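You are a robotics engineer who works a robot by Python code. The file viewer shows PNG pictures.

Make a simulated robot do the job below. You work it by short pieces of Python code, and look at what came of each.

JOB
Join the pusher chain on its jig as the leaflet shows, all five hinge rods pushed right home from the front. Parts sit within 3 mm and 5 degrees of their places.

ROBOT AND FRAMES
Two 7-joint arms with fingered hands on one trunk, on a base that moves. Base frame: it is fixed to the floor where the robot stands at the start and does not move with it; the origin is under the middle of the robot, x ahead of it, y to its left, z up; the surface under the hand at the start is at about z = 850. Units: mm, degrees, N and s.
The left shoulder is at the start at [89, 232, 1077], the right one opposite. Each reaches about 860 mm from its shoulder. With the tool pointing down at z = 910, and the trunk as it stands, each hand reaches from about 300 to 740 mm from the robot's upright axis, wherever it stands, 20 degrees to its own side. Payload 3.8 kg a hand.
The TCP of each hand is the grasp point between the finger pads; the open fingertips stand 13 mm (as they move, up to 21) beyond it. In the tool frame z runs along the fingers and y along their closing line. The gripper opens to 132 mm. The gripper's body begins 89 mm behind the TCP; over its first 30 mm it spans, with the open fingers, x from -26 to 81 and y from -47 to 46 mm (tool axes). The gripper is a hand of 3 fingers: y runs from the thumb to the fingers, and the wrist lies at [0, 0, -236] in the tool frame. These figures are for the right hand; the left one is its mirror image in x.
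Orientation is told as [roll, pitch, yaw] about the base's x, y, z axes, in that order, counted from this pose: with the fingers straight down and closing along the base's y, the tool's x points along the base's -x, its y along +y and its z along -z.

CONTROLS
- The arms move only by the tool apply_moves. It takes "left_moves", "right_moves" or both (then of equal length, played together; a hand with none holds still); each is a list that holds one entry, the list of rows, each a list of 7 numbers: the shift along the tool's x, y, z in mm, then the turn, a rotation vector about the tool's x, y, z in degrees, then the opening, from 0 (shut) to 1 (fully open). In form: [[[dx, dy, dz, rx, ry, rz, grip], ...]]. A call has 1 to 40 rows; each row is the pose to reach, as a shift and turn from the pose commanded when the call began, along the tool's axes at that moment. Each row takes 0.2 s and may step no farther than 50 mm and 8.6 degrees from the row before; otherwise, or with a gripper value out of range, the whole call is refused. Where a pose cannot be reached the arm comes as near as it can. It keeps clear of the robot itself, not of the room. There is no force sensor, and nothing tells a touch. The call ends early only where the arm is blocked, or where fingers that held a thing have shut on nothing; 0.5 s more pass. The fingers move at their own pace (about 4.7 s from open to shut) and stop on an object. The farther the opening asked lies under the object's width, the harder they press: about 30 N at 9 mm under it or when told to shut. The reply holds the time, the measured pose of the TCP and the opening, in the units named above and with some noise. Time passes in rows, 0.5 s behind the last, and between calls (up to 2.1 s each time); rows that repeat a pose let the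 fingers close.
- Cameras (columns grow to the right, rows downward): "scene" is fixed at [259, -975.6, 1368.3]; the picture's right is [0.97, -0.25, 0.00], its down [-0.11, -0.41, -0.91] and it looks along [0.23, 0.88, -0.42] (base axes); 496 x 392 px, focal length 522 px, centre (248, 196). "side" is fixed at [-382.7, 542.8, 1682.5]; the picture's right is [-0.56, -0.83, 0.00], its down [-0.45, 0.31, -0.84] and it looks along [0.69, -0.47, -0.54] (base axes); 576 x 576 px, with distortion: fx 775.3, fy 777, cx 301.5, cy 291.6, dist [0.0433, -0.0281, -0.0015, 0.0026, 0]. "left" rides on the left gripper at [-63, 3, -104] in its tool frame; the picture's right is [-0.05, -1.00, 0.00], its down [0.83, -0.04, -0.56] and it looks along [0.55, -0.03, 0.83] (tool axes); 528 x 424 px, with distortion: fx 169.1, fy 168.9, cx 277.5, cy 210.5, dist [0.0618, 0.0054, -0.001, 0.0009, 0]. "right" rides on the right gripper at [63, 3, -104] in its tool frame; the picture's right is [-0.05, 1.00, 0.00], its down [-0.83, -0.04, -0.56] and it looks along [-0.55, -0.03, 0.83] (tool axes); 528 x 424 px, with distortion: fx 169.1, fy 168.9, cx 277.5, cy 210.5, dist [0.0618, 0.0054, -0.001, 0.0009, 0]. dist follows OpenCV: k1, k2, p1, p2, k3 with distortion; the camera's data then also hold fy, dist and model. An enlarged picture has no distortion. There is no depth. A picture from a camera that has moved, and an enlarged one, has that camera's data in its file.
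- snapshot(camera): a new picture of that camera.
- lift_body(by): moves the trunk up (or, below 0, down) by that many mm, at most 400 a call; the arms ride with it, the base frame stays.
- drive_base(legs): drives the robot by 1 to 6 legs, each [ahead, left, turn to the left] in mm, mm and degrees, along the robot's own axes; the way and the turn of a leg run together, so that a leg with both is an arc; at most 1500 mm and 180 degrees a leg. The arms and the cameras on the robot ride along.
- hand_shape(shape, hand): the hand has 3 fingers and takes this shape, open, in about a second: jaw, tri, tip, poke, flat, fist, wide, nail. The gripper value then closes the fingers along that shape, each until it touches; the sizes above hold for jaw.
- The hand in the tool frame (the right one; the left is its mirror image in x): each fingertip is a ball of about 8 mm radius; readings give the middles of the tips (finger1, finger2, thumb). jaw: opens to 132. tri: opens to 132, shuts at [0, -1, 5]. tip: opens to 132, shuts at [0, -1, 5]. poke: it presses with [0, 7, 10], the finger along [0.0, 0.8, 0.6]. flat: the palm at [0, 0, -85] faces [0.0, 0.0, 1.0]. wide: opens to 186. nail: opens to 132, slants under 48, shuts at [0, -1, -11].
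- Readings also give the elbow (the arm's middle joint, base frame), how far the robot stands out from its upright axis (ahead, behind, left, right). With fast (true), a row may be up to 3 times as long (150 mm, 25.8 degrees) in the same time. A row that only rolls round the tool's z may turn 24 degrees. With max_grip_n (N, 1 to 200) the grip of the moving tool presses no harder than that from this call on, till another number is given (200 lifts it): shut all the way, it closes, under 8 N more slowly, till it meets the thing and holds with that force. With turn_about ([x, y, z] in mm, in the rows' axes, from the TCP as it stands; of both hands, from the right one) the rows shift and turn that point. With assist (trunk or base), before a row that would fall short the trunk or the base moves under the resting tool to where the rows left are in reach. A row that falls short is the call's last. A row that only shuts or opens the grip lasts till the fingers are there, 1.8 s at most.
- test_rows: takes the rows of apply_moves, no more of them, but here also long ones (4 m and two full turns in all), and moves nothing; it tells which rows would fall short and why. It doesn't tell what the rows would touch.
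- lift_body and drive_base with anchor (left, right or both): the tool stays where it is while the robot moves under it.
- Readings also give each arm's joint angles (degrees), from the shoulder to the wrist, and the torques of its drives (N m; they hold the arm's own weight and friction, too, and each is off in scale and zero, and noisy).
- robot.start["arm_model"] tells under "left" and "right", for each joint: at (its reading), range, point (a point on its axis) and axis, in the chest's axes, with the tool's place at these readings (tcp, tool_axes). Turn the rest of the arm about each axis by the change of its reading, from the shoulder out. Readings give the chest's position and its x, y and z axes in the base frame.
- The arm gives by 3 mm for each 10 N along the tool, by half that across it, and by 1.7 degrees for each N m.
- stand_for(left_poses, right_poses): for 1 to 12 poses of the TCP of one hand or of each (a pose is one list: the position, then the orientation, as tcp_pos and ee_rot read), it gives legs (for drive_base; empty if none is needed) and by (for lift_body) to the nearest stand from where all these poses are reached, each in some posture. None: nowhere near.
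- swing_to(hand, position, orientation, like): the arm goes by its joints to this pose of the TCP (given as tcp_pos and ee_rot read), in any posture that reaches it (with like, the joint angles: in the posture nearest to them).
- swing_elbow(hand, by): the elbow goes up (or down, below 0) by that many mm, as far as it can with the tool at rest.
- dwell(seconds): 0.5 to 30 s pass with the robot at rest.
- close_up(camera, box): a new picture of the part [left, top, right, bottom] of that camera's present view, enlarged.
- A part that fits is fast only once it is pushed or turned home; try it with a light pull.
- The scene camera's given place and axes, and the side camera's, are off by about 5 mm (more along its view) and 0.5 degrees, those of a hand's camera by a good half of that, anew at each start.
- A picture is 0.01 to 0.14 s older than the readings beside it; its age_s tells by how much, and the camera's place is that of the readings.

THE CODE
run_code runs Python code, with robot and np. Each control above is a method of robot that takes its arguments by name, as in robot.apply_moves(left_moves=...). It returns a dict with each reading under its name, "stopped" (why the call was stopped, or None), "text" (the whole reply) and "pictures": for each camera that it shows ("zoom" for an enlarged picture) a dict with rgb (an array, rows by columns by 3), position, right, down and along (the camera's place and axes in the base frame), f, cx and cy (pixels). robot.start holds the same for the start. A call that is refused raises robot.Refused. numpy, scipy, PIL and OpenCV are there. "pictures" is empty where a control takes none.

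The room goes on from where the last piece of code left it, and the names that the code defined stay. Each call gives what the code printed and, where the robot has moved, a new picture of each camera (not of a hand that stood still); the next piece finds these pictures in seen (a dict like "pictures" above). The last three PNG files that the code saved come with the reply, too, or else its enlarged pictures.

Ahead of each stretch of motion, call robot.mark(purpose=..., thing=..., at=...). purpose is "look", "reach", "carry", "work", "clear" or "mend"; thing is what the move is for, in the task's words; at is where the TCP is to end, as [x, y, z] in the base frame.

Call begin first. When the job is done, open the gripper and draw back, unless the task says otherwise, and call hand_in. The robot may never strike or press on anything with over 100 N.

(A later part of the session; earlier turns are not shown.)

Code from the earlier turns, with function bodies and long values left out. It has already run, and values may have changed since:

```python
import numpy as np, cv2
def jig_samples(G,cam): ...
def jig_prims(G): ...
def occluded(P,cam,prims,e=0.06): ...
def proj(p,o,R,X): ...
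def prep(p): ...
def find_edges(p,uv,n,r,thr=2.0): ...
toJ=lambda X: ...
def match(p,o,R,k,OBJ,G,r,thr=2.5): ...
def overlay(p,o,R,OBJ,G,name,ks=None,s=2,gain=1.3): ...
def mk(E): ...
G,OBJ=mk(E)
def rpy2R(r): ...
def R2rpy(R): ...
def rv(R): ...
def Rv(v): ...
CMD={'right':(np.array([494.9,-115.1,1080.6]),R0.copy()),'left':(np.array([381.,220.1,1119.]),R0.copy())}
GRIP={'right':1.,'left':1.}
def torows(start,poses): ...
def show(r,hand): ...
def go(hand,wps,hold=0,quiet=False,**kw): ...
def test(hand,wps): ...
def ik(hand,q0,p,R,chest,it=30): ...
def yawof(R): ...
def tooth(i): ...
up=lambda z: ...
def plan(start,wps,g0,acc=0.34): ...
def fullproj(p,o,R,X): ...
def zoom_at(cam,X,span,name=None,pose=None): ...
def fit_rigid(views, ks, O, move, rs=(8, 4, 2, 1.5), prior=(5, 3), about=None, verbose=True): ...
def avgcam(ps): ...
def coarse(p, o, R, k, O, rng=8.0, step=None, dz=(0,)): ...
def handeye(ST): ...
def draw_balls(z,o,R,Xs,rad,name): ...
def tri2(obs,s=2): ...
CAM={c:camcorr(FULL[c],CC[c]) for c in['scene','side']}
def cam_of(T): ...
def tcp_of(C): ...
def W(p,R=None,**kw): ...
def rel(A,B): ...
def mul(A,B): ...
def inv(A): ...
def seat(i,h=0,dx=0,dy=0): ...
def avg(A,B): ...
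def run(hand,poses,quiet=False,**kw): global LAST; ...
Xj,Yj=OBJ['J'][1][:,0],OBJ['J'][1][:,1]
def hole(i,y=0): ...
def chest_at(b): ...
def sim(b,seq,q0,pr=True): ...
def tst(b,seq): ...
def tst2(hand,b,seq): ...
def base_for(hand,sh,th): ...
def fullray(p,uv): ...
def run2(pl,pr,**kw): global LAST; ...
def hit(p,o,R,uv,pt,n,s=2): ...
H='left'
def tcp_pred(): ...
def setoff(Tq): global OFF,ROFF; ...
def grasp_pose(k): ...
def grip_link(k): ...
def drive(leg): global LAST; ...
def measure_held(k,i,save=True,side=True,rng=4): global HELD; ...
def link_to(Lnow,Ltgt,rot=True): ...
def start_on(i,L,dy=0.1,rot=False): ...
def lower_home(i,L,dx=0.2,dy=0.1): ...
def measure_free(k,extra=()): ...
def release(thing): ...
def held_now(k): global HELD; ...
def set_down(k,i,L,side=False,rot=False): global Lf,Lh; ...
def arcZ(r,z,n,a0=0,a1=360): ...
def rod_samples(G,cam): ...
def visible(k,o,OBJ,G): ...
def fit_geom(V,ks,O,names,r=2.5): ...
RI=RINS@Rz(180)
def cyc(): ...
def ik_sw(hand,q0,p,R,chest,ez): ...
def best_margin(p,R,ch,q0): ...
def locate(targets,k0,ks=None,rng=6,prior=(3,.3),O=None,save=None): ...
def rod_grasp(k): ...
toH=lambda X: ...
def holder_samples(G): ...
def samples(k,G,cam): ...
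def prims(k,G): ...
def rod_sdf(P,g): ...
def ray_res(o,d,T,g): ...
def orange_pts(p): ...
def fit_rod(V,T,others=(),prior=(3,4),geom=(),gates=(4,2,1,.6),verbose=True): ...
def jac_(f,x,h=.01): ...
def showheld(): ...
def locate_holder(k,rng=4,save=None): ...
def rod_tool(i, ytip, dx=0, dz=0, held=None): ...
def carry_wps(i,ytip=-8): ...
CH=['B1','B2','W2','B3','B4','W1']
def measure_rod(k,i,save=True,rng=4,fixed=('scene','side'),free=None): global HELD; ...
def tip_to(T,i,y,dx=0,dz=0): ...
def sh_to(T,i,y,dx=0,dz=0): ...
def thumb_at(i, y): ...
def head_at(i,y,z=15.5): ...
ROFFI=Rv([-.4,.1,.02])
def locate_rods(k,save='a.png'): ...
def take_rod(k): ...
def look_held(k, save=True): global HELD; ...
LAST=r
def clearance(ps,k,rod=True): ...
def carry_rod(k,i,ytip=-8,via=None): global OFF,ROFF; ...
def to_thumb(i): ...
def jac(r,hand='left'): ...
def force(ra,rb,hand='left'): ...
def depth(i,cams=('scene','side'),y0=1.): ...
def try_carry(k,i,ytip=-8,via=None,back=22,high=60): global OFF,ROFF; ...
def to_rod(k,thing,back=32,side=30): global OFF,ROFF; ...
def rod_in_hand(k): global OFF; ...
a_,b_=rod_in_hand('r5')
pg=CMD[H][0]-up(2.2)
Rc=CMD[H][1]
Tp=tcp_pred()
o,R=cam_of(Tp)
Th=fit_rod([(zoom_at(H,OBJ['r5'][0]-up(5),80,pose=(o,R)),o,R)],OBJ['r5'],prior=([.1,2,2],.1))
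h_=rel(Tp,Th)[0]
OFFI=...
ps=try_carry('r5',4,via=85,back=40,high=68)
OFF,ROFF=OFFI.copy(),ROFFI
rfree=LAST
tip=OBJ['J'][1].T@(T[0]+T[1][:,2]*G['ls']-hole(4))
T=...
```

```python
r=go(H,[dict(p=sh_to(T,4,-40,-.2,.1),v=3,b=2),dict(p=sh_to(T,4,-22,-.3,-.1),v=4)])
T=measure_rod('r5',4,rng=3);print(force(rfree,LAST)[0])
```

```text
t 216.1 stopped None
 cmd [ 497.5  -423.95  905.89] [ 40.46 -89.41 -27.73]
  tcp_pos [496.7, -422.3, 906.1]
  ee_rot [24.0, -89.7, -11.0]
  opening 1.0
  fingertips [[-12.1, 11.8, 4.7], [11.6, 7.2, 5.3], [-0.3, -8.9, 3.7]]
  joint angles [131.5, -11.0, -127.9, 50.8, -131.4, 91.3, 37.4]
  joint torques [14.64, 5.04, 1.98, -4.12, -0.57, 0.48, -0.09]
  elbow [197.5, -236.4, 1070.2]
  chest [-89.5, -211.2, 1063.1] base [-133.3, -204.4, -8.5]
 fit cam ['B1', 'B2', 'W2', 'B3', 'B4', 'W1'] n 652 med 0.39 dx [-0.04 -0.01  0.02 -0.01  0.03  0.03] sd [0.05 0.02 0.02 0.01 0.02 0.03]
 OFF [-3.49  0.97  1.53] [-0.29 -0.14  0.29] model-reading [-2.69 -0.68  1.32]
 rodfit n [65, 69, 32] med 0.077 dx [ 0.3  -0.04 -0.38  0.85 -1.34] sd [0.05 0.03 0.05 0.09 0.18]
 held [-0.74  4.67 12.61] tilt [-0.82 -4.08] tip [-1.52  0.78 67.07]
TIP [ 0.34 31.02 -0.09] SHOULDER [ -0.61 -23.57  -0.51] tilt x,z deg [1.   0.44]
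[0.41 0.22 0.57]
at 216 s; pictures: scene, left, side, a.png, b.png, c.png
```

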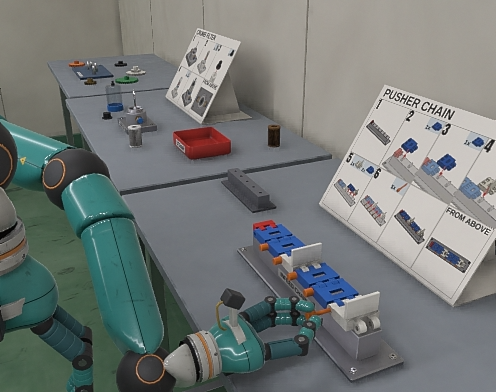

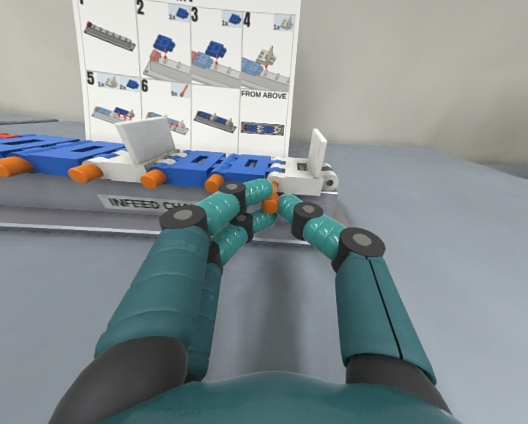

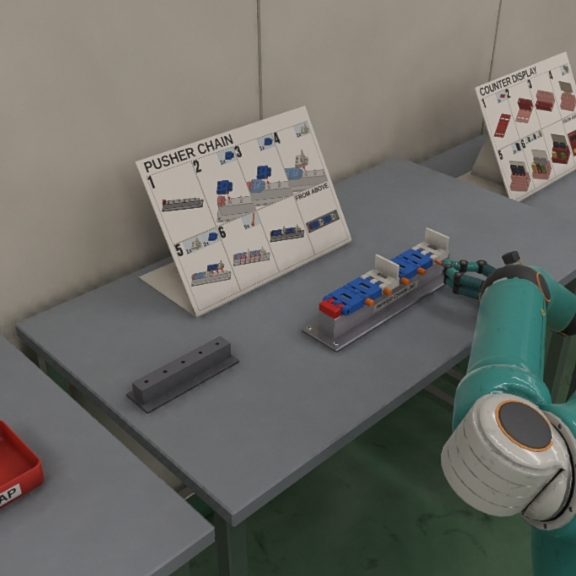

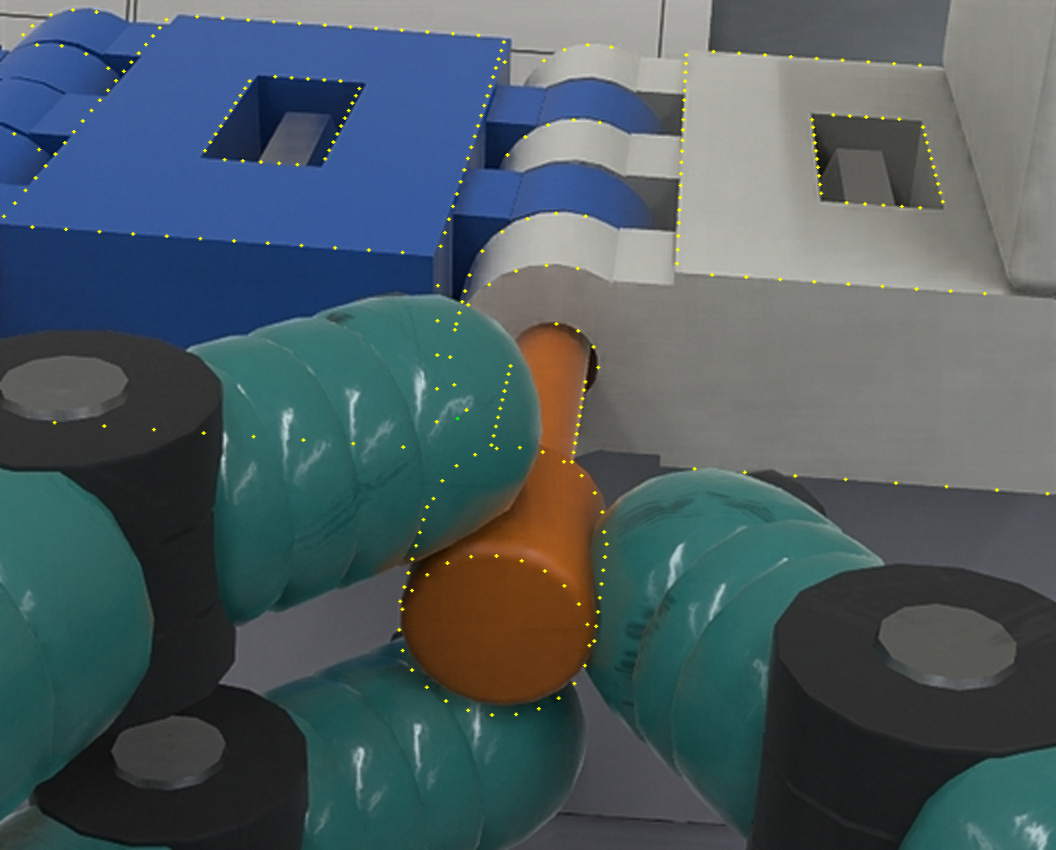

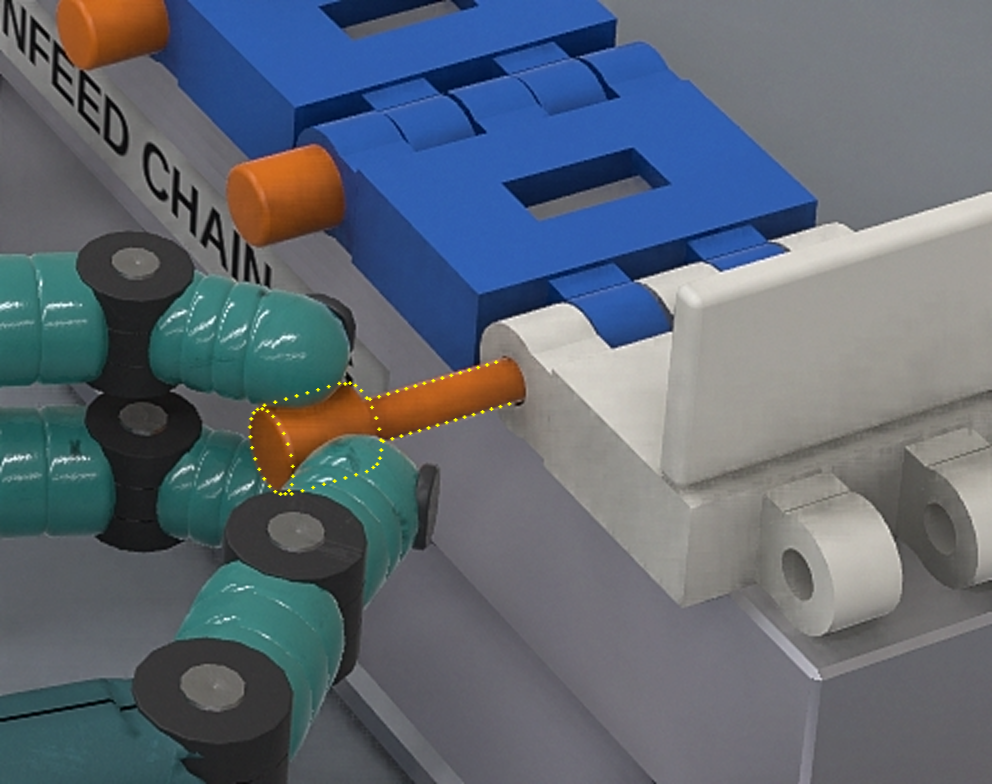

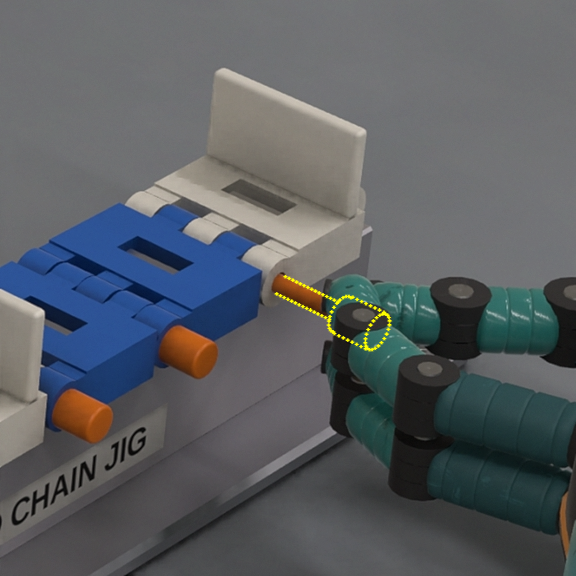

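```python
r=go(H,[dict(p=sh_to(T,4,-5.5,-.1,-.4),v=4.5)])
F=force(rfree,LAST)[0];print(F)
if np.linalg.norm(F)<4:
    p0,Rc=CMD[H];g=16/132
    ps=[(p0,Rc,g)]+plan((p0,Rc),[dict(p=p0-Yj*22.5,v=12,b=4),dict(p=thumb_at(4,-25.5)-Xj*1.5,v=12)],g)
    r=run(H,ps)
    T=measure_rod('r5',4,rng=3,free=(hole(4,-6),RI.copy()))
```

```text
t 217.7 stopped None
 cmd [ 515.39 -421.33  906.  ] [ 40.46 -89.41 -27.73]
  tcp_pos [515.0, -420.2, 906.5]
  ee_rot [27.9, -89.6, -15.0]
  opening 1.1
  fingertips [[-12.1, 11.8, 4.7], [11.6, 7.2, 5.3], [-0.3, -8.9, 3.7]]
  joint angles [130.0, -10.7, -128.9, 47.2, -132.2, 88.5, 35.9]
  joint torques [15.66, 4.67, 2.21, -3.88, -0.53, 0.57, -0.1]
  elbow [201.4, -233.0, 1065.7]
  chest [-89.6, -211.2, 1063.1] base [-133.3, -204.4, -8.5]
[ 0.23 -1.46  1.91]
t 220.2 stopped None
 cmd [ 488.93 -401.34  907.18] [ 40.46 -89.41 -27.73]
  tcp_pos [487.6, -401.0, 908.5]
  ee_rot [23.9, -89.6, -11.1]
  opening 16.0
  fingertips [[-12.6, 16.7, 5.8], [12.3, 15.7, 5.3], [-0.1, -16.9, 4.4]]
  joint angles [134.4, -6.8, -127.3, 61.7, -131.2, 94.6, 42.5]
  joint torques [15.11, 4.78, 2.65, -4.12, -0.48, 0.72, -0.18]
  elbow [213.1, -220.4, 1094.3]
  chest [-89.6, -211.2, 1063.1] base [-133.3, -204.4, -8.5]
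 fit cam ['B1', 'B2', 'W2', 'B3', 'B4', 'W1'] n 600 med 0.35 dx [ 0.    0.01  0.01 -0.    0.01 -0.02] sd [0.05 0.01 0.02 0.01 0.02 0.02]
 OFF [-3.91  0.29  1.68] [-0.31 -0.09 -0.06] model-reading [-2.58 -0.05  0.35]
 rodfit n [55, 62, 41] med 0.069 dx [ 0.41  0.52  1.84  0.63 -0.32] sd [0.03 0.03 0.04 0.22 0.25]
TIP [ 0.08 50.43 -0.1 ] SHOULDER [-0.52 -4.16 -0.41] tilt x,z deg [0.63 0.32]
at 220 s; pictures: scene, left, side, a.png, b.png, c.png
```

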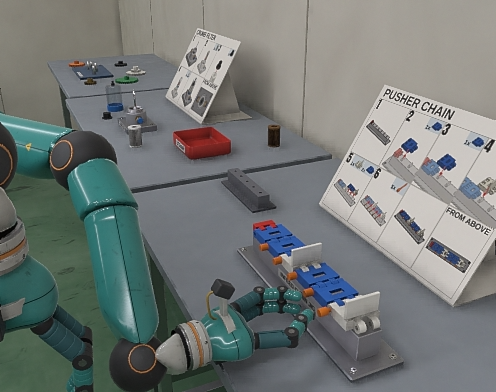

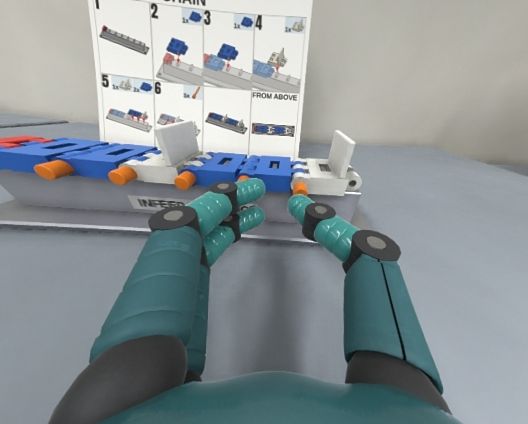

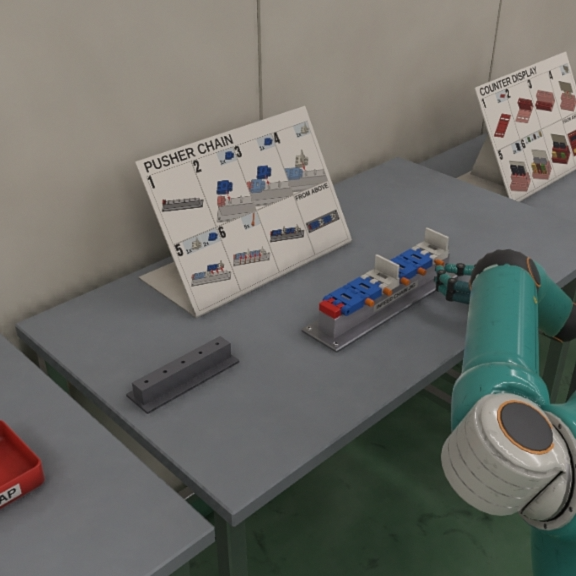

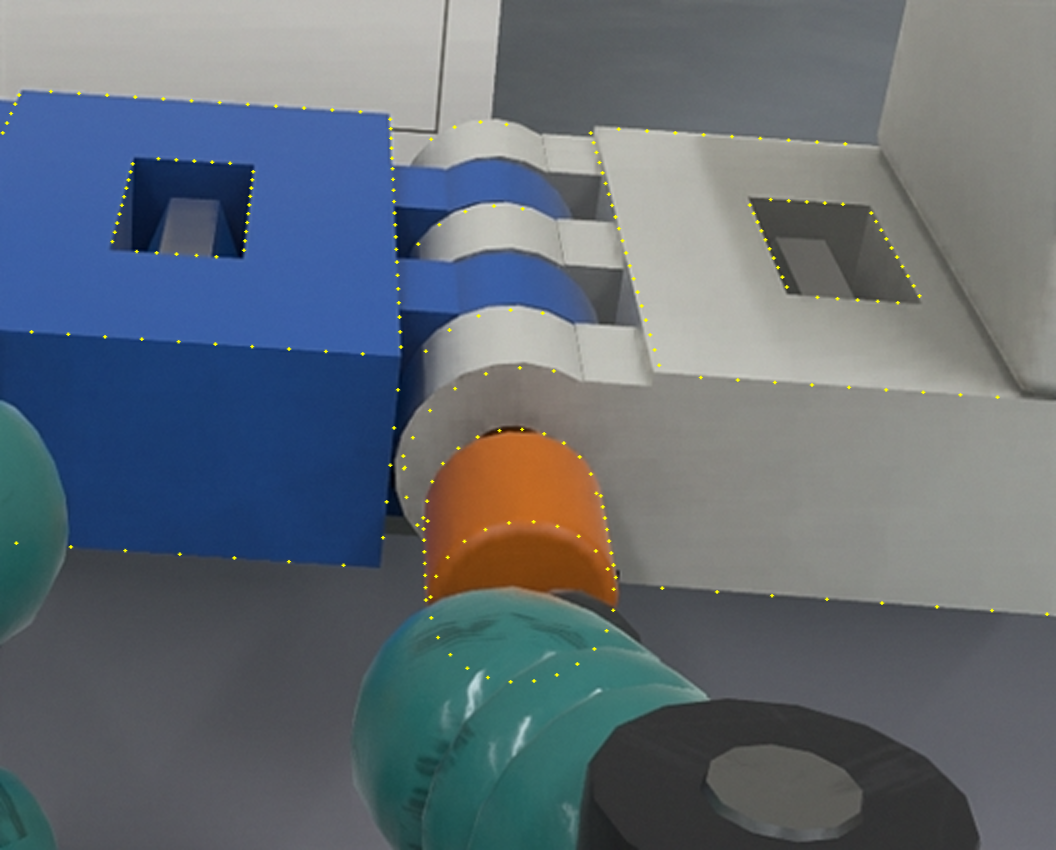

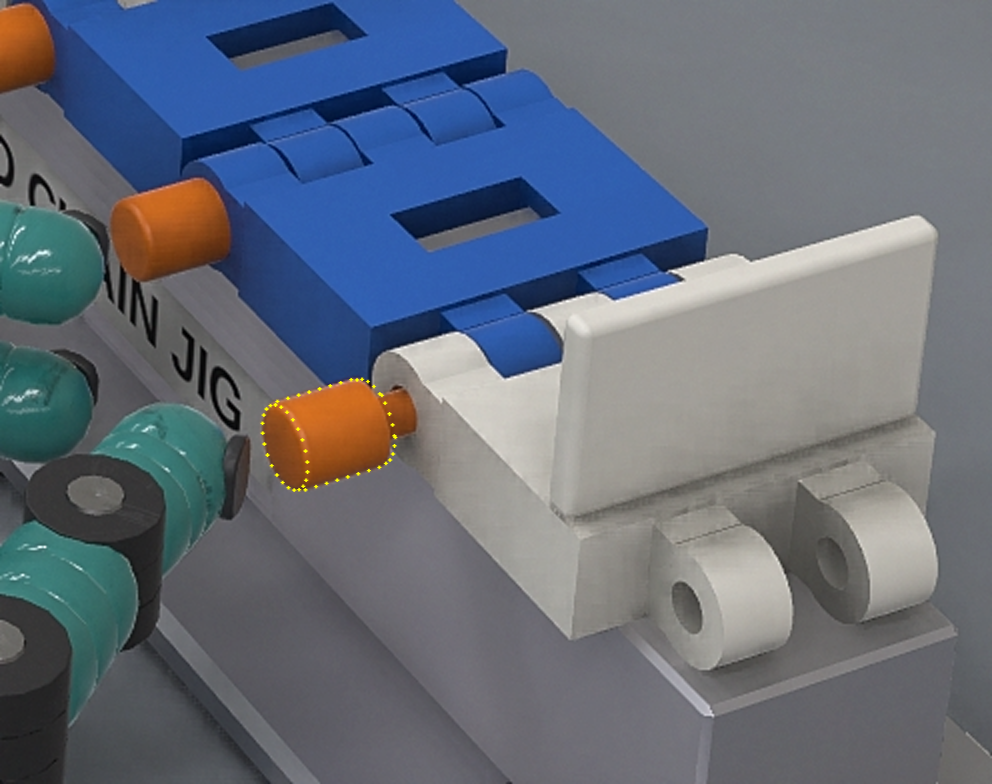

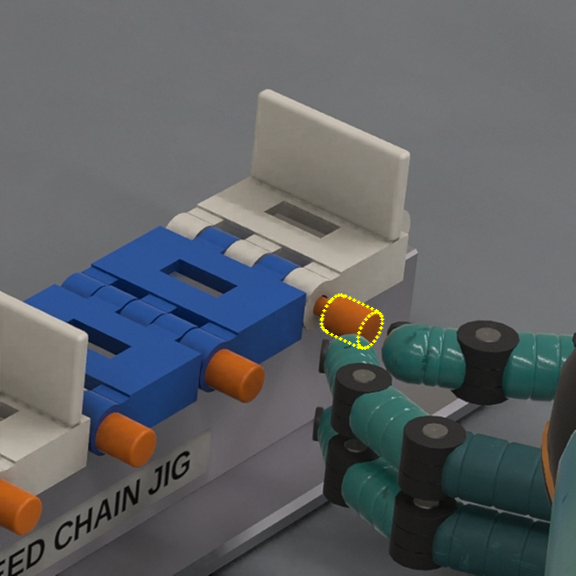

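```python
r0=LAST
r=go(H,[dict(p=thumb_at(4,-20)-Xj*1.8,v=2.5,b=1),dict(p=thumb_at(4,-9.5)-Xj*1.8,v=2.5)])
print(force(r0,LAST)[0]);print(depth(4,('scene',)),depth(4,('side',)))
a=zoom_at('scene',hole(4,-5),100,'a.png')
```

```text
t 221.9 stopped None
 cmd [ 505.14 -397.5   907.04] [ 40.46 -89.41 -27.73]
  tcp_pos [501.0, -398.0, 907.2]
  ee_rot [24.9, -89.6, -12.4]
  opening 16.0
  fingertips [[-12.6, 16.7, 5.8], [12.3, 15.7, 5.3], [0.1, -15.8, 3.0]]
  joint angles [133.7, -6.2, -128.0, 60.1, -132.0, 92.7, 41.7]
  joint torques [15.22, 7.44, 1.22, -4.91, -0.48, 0.57, -0.06]
  elbow [213.1, -218.5, 1091.5]
  chest [-89.7, -210.0, 1064.7] base [-133.3, -204.5, -8.5]
[-0.13  5.54 -0.11]
[-0.79  1.17  0.02] [-0.02  2.14 -1.02]
at 225 s; pictures: scene, left, side, a.png
```

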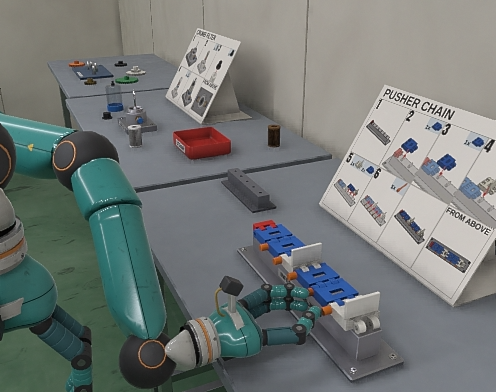

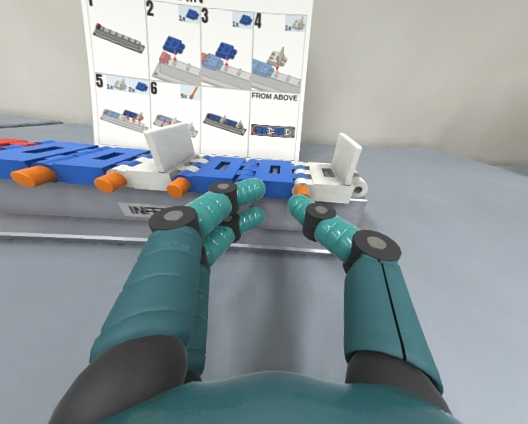

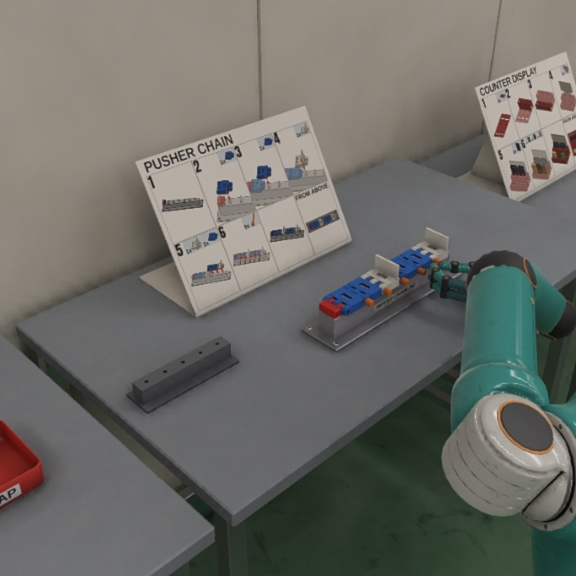

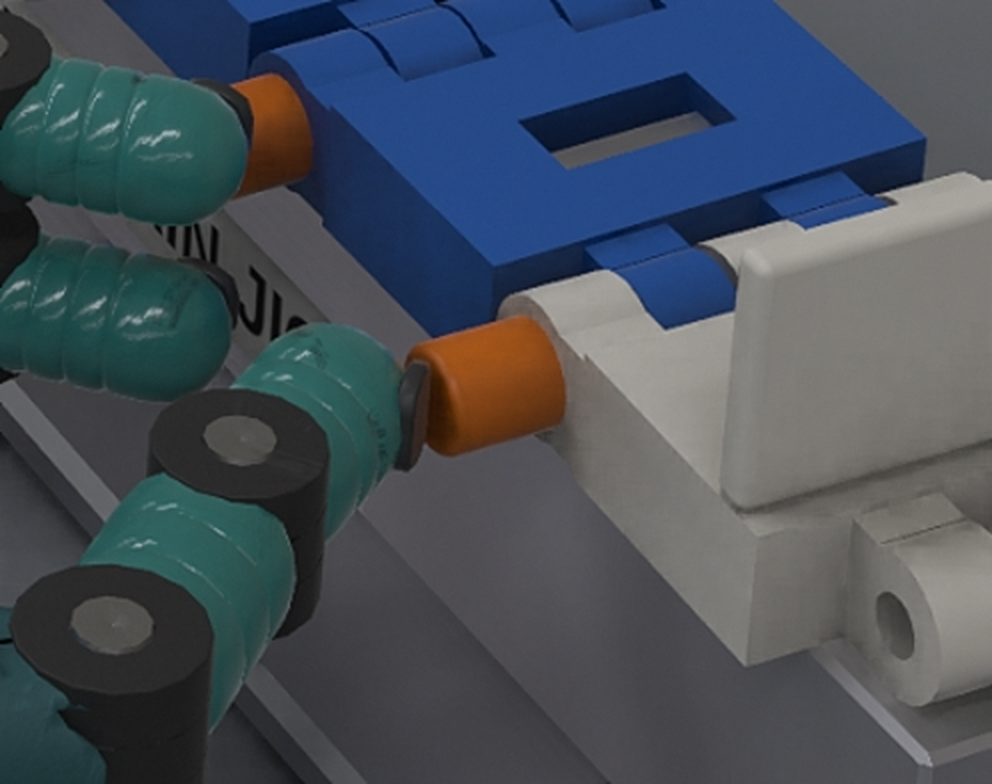

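```python
OBJ['r5']=(hole(4,1.3)-up(.4)-Xj*.5,RI.copy())
p0=CMD[H][0];pe=p0-Yj*100-Xj*85+up(70)
ps=plan(CMD[H],[dict(p=p0-Yj*30,v=14,b=15),dict(p=pe,g=.55,v=25)],GRIP[H])
t=robot.test_rows(left_moves=[torows(CMD[H],ps)])['text'];print(t,clearance(ps,'r6',rod=False));assert t.startswith('every')
robot.mark(purpose='clear',thing='pusher chain',at=(pe+OFF).tolist())
r=run(H,ps,max_grip_n=200)
for i in range(5): print(i,depth(i,('scene',)),depth(i,('side',)),depth(i))
a=zoom_at('scene',hole(2,20),330,'a.png');b=zoom_at('side',hole(2,20),380,'b.png');c=zoom_at(H,hole(2,20),400,'c.png',pose=cam_of(tcp_pred()))
```

```text
every row is in reach
left fingertips at the last pose, as now bent (base frame): [[392.0, -314.0, 989.0], [392.0, -314.0, 965.0], [399.0, -346.0, 977.0]] [3, 16, 24, 39, 56, 73, 91, 104]
t 228.8 stopped None
 cmd [ 391.98 -331.03  977.04] [ 40.46 -89.41 -27.73]
  tcp_pos [390.7, -330.9, 975.6]
  ee_rot [20.5, -89.6, -7.6]
  opening 73.0
  fingertips [[-11.8, 43.5, 4.4], [11.0, 43.6, 6.3], [0.3, -44.9, 3.7]]
  joint angles [152.0, 3.7, -120.2, 100.1, -120.3, 108.8, 57.8]
  joint torques [12.11, 5.44, 2.74, -3.17, -0.34, 0.93, -0.14]
  elbow [203.9, -194.8, 1205.2]
  chest [-88.6, -210.5, 1064.2] base [-133.2, -204.4, -8.5]
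0 [ 0.    0.96 -0.42] [-0.04  0.94 -0.5 ] [-0.06  0.97 -0.47]
1 [ 0.    1.17 -0.06] [-0.    1.78 -0.74] [-0.45  1.42 -0.37]
2 [ 0.    1.19 -0.52] [-0.06  1.08 -0.28] [ 0.11  1.17 -0.42]
3 [ 0.    1.18 -0.48] [-0.06  0.9  -0.21] [ 0.15  1.07 -0.37]
4 [-0.13  1.52  0.07] [ 0.01  2.36 -0.96] [-0.7   1.9  -0.45]
at 229 s; pictures: scene, left, side, a.png, b.png, c.png
```

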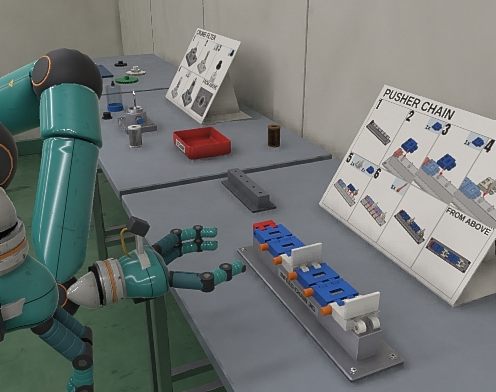

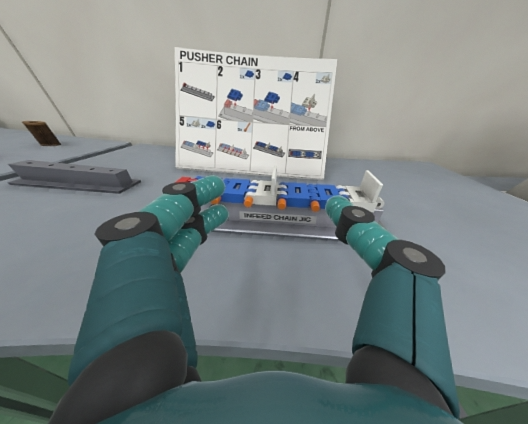

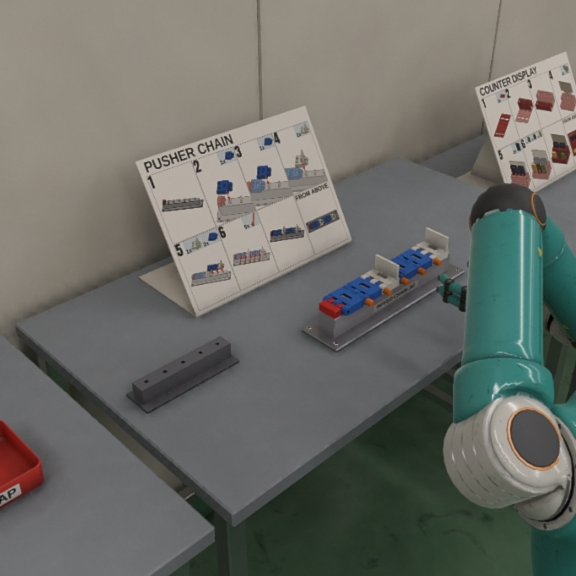

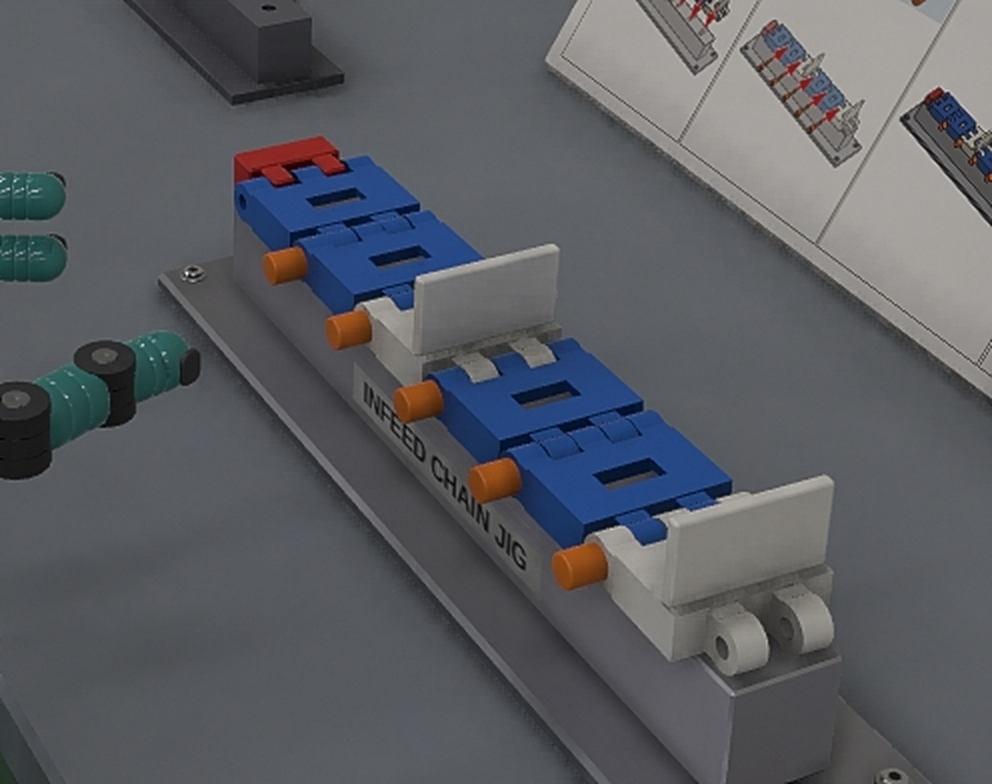

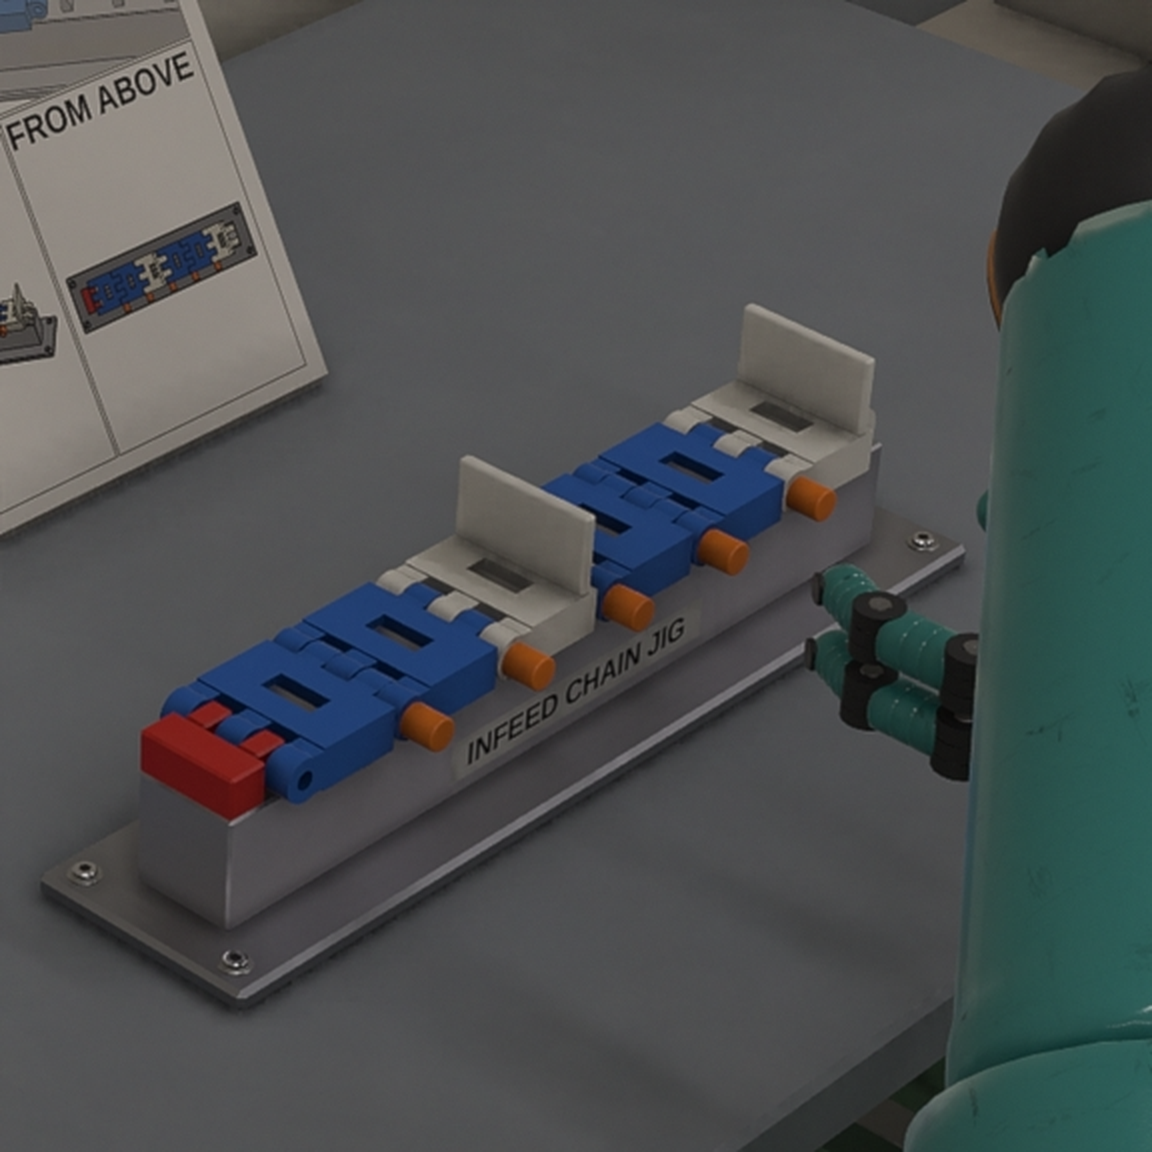

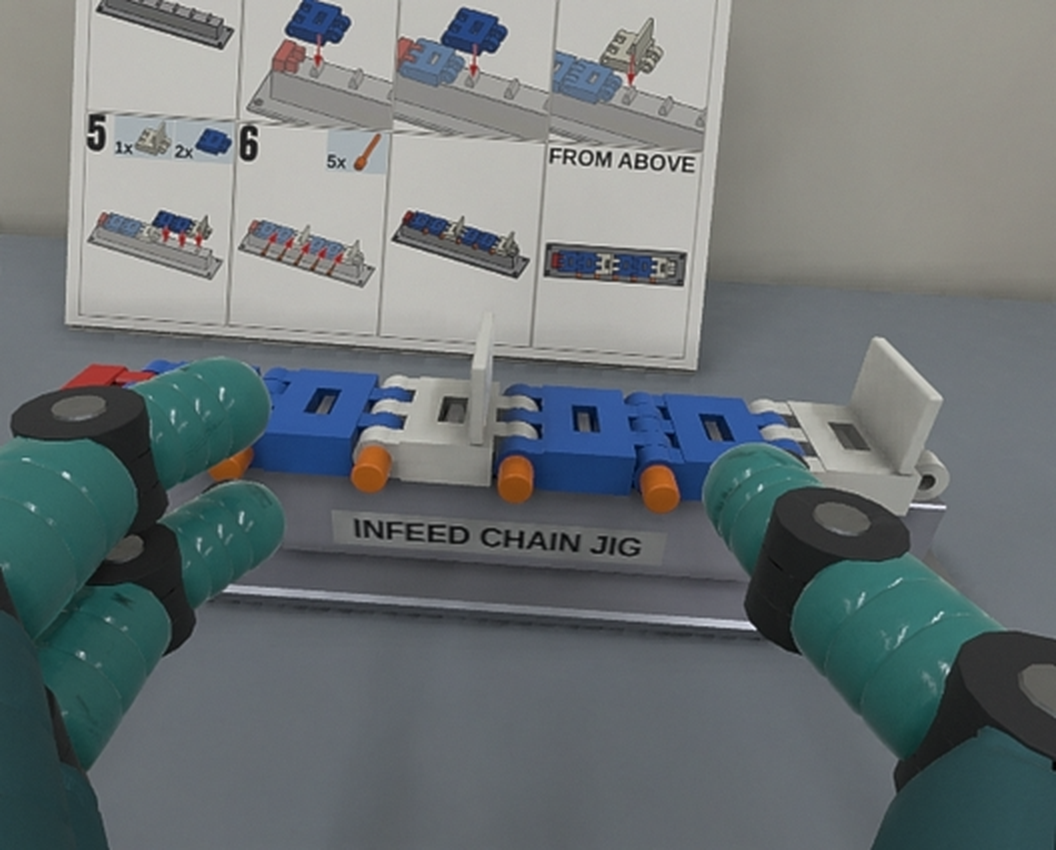

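```python
for n,c,X,s in (('a','scene',hole(3,25),190),('b','side',hole(1,25)-Xj*15,220),('c','side',hole(3,25)+Xj*15,220)):
    z=zoom_at(c,X,s);overlay(z,*CAM[c],OBJ,G,n+'.png',CH,s=2)
for k in CH: print(k,toJ(OBJ[k][0]))
```

```text
B1 [-0.1   0.15  0.  ]
B2 [50.1  0.2  0. ]
W2 [100.2   0.    0. ]
B3 [150.15  -0.15   0.  ]
B4 [199.9   0.1   0. ]
W1 [250.2  -0.1   0. ]
at 229 s; pictures: a.png, b.png, c.png
```

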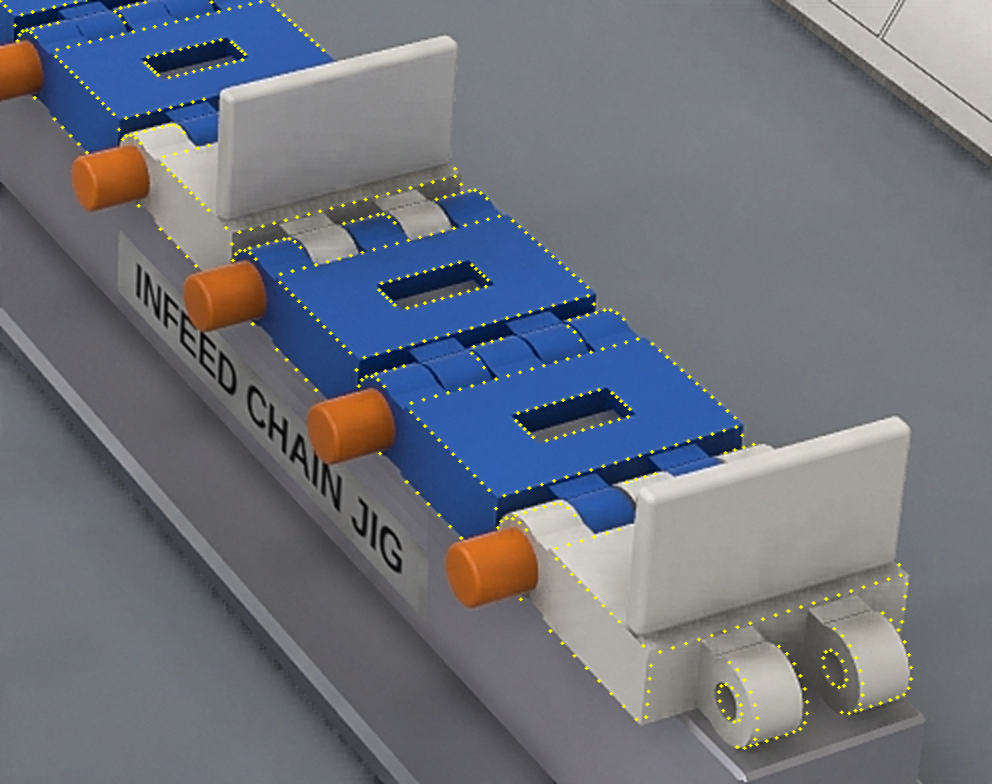

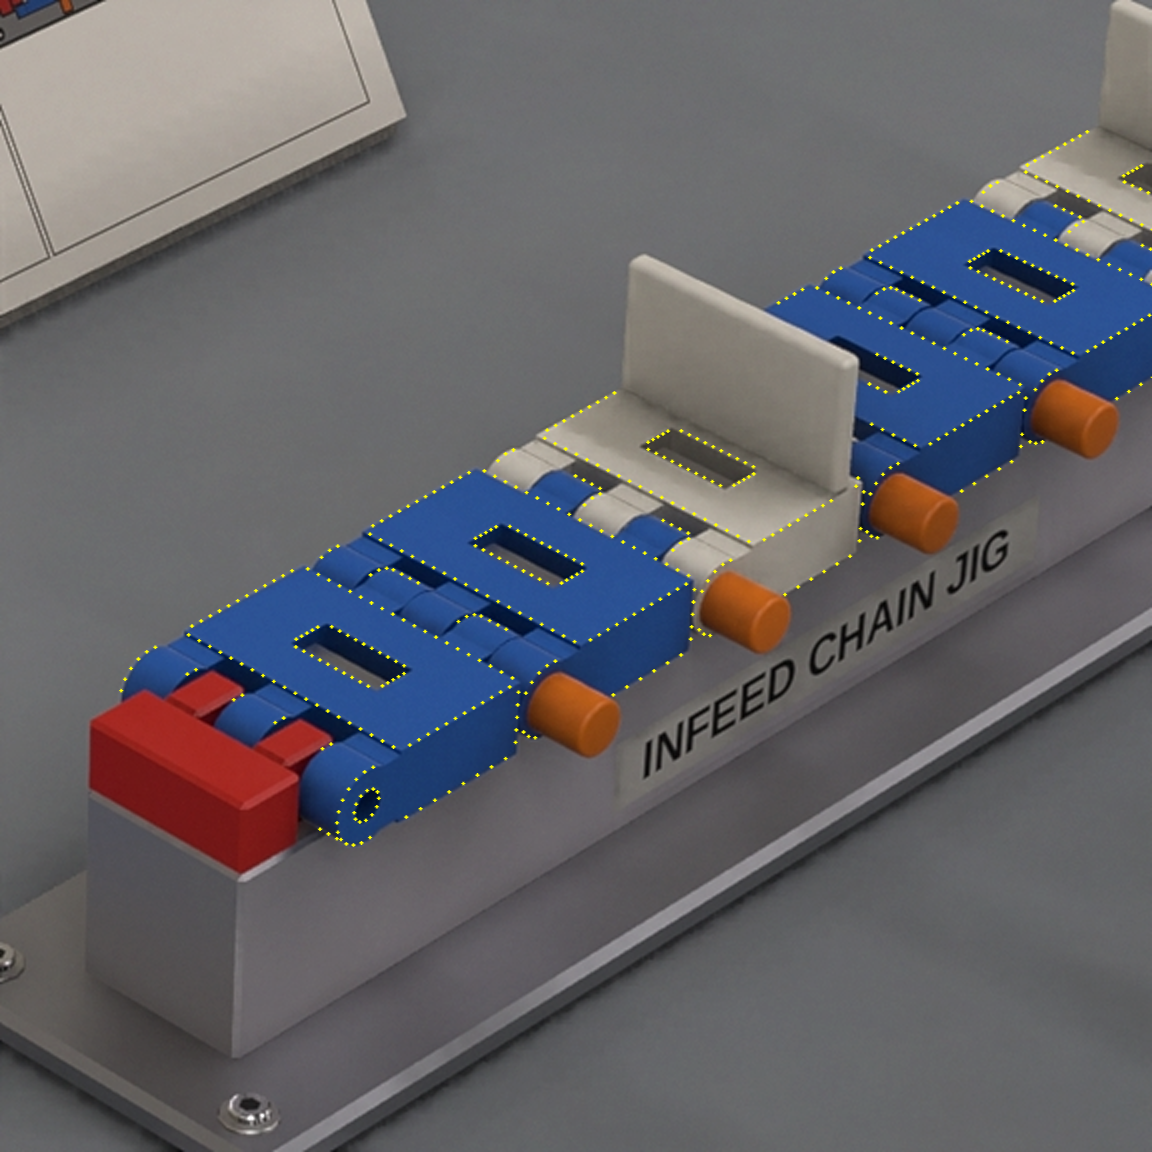

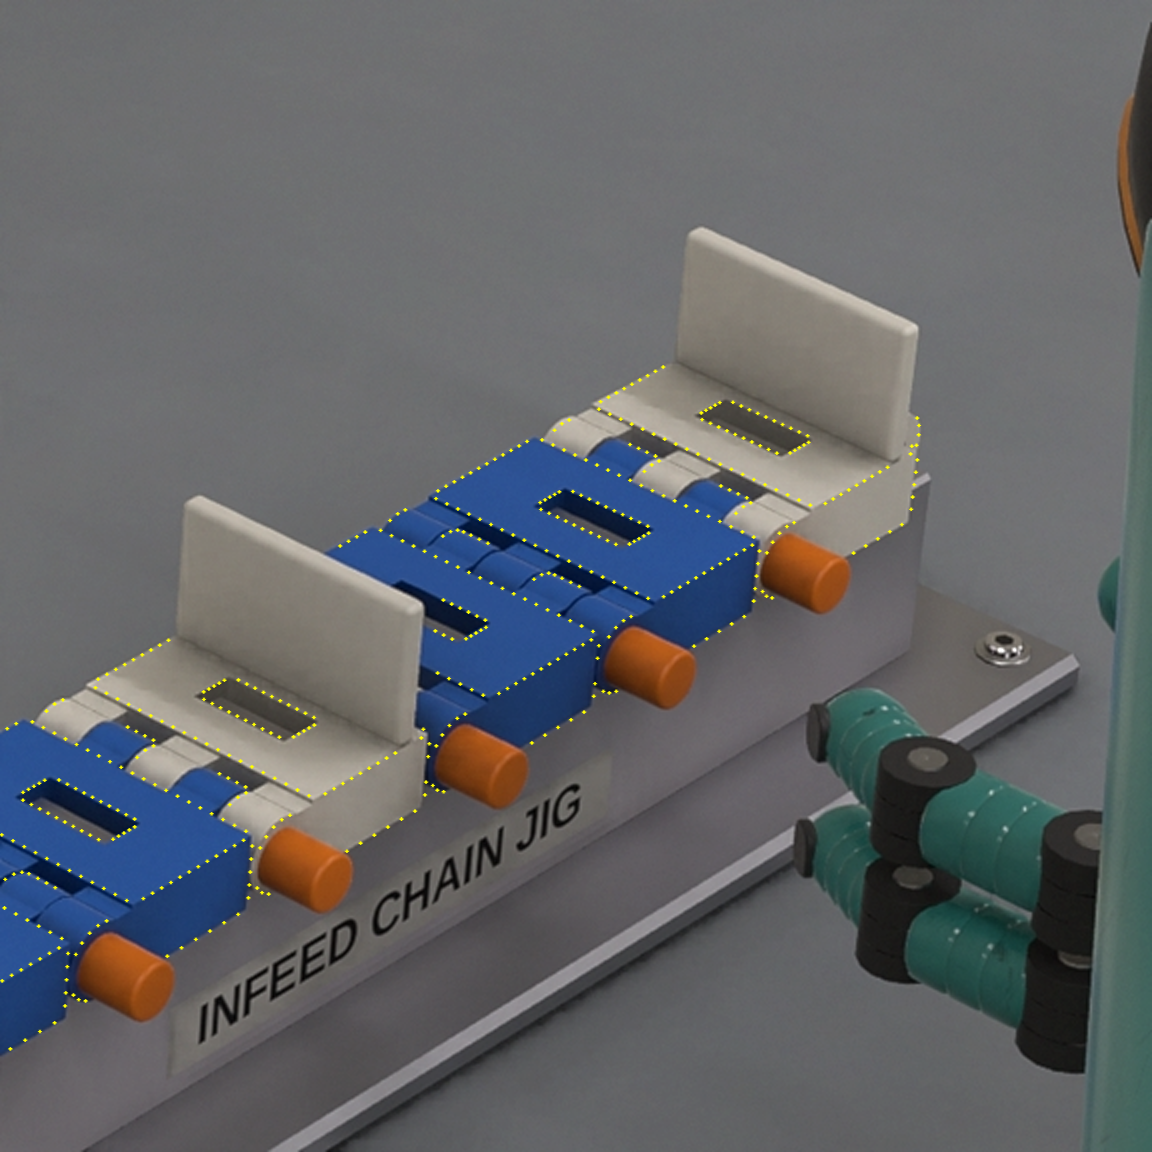

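Request:
hand_in()

```text
Handed in.
```

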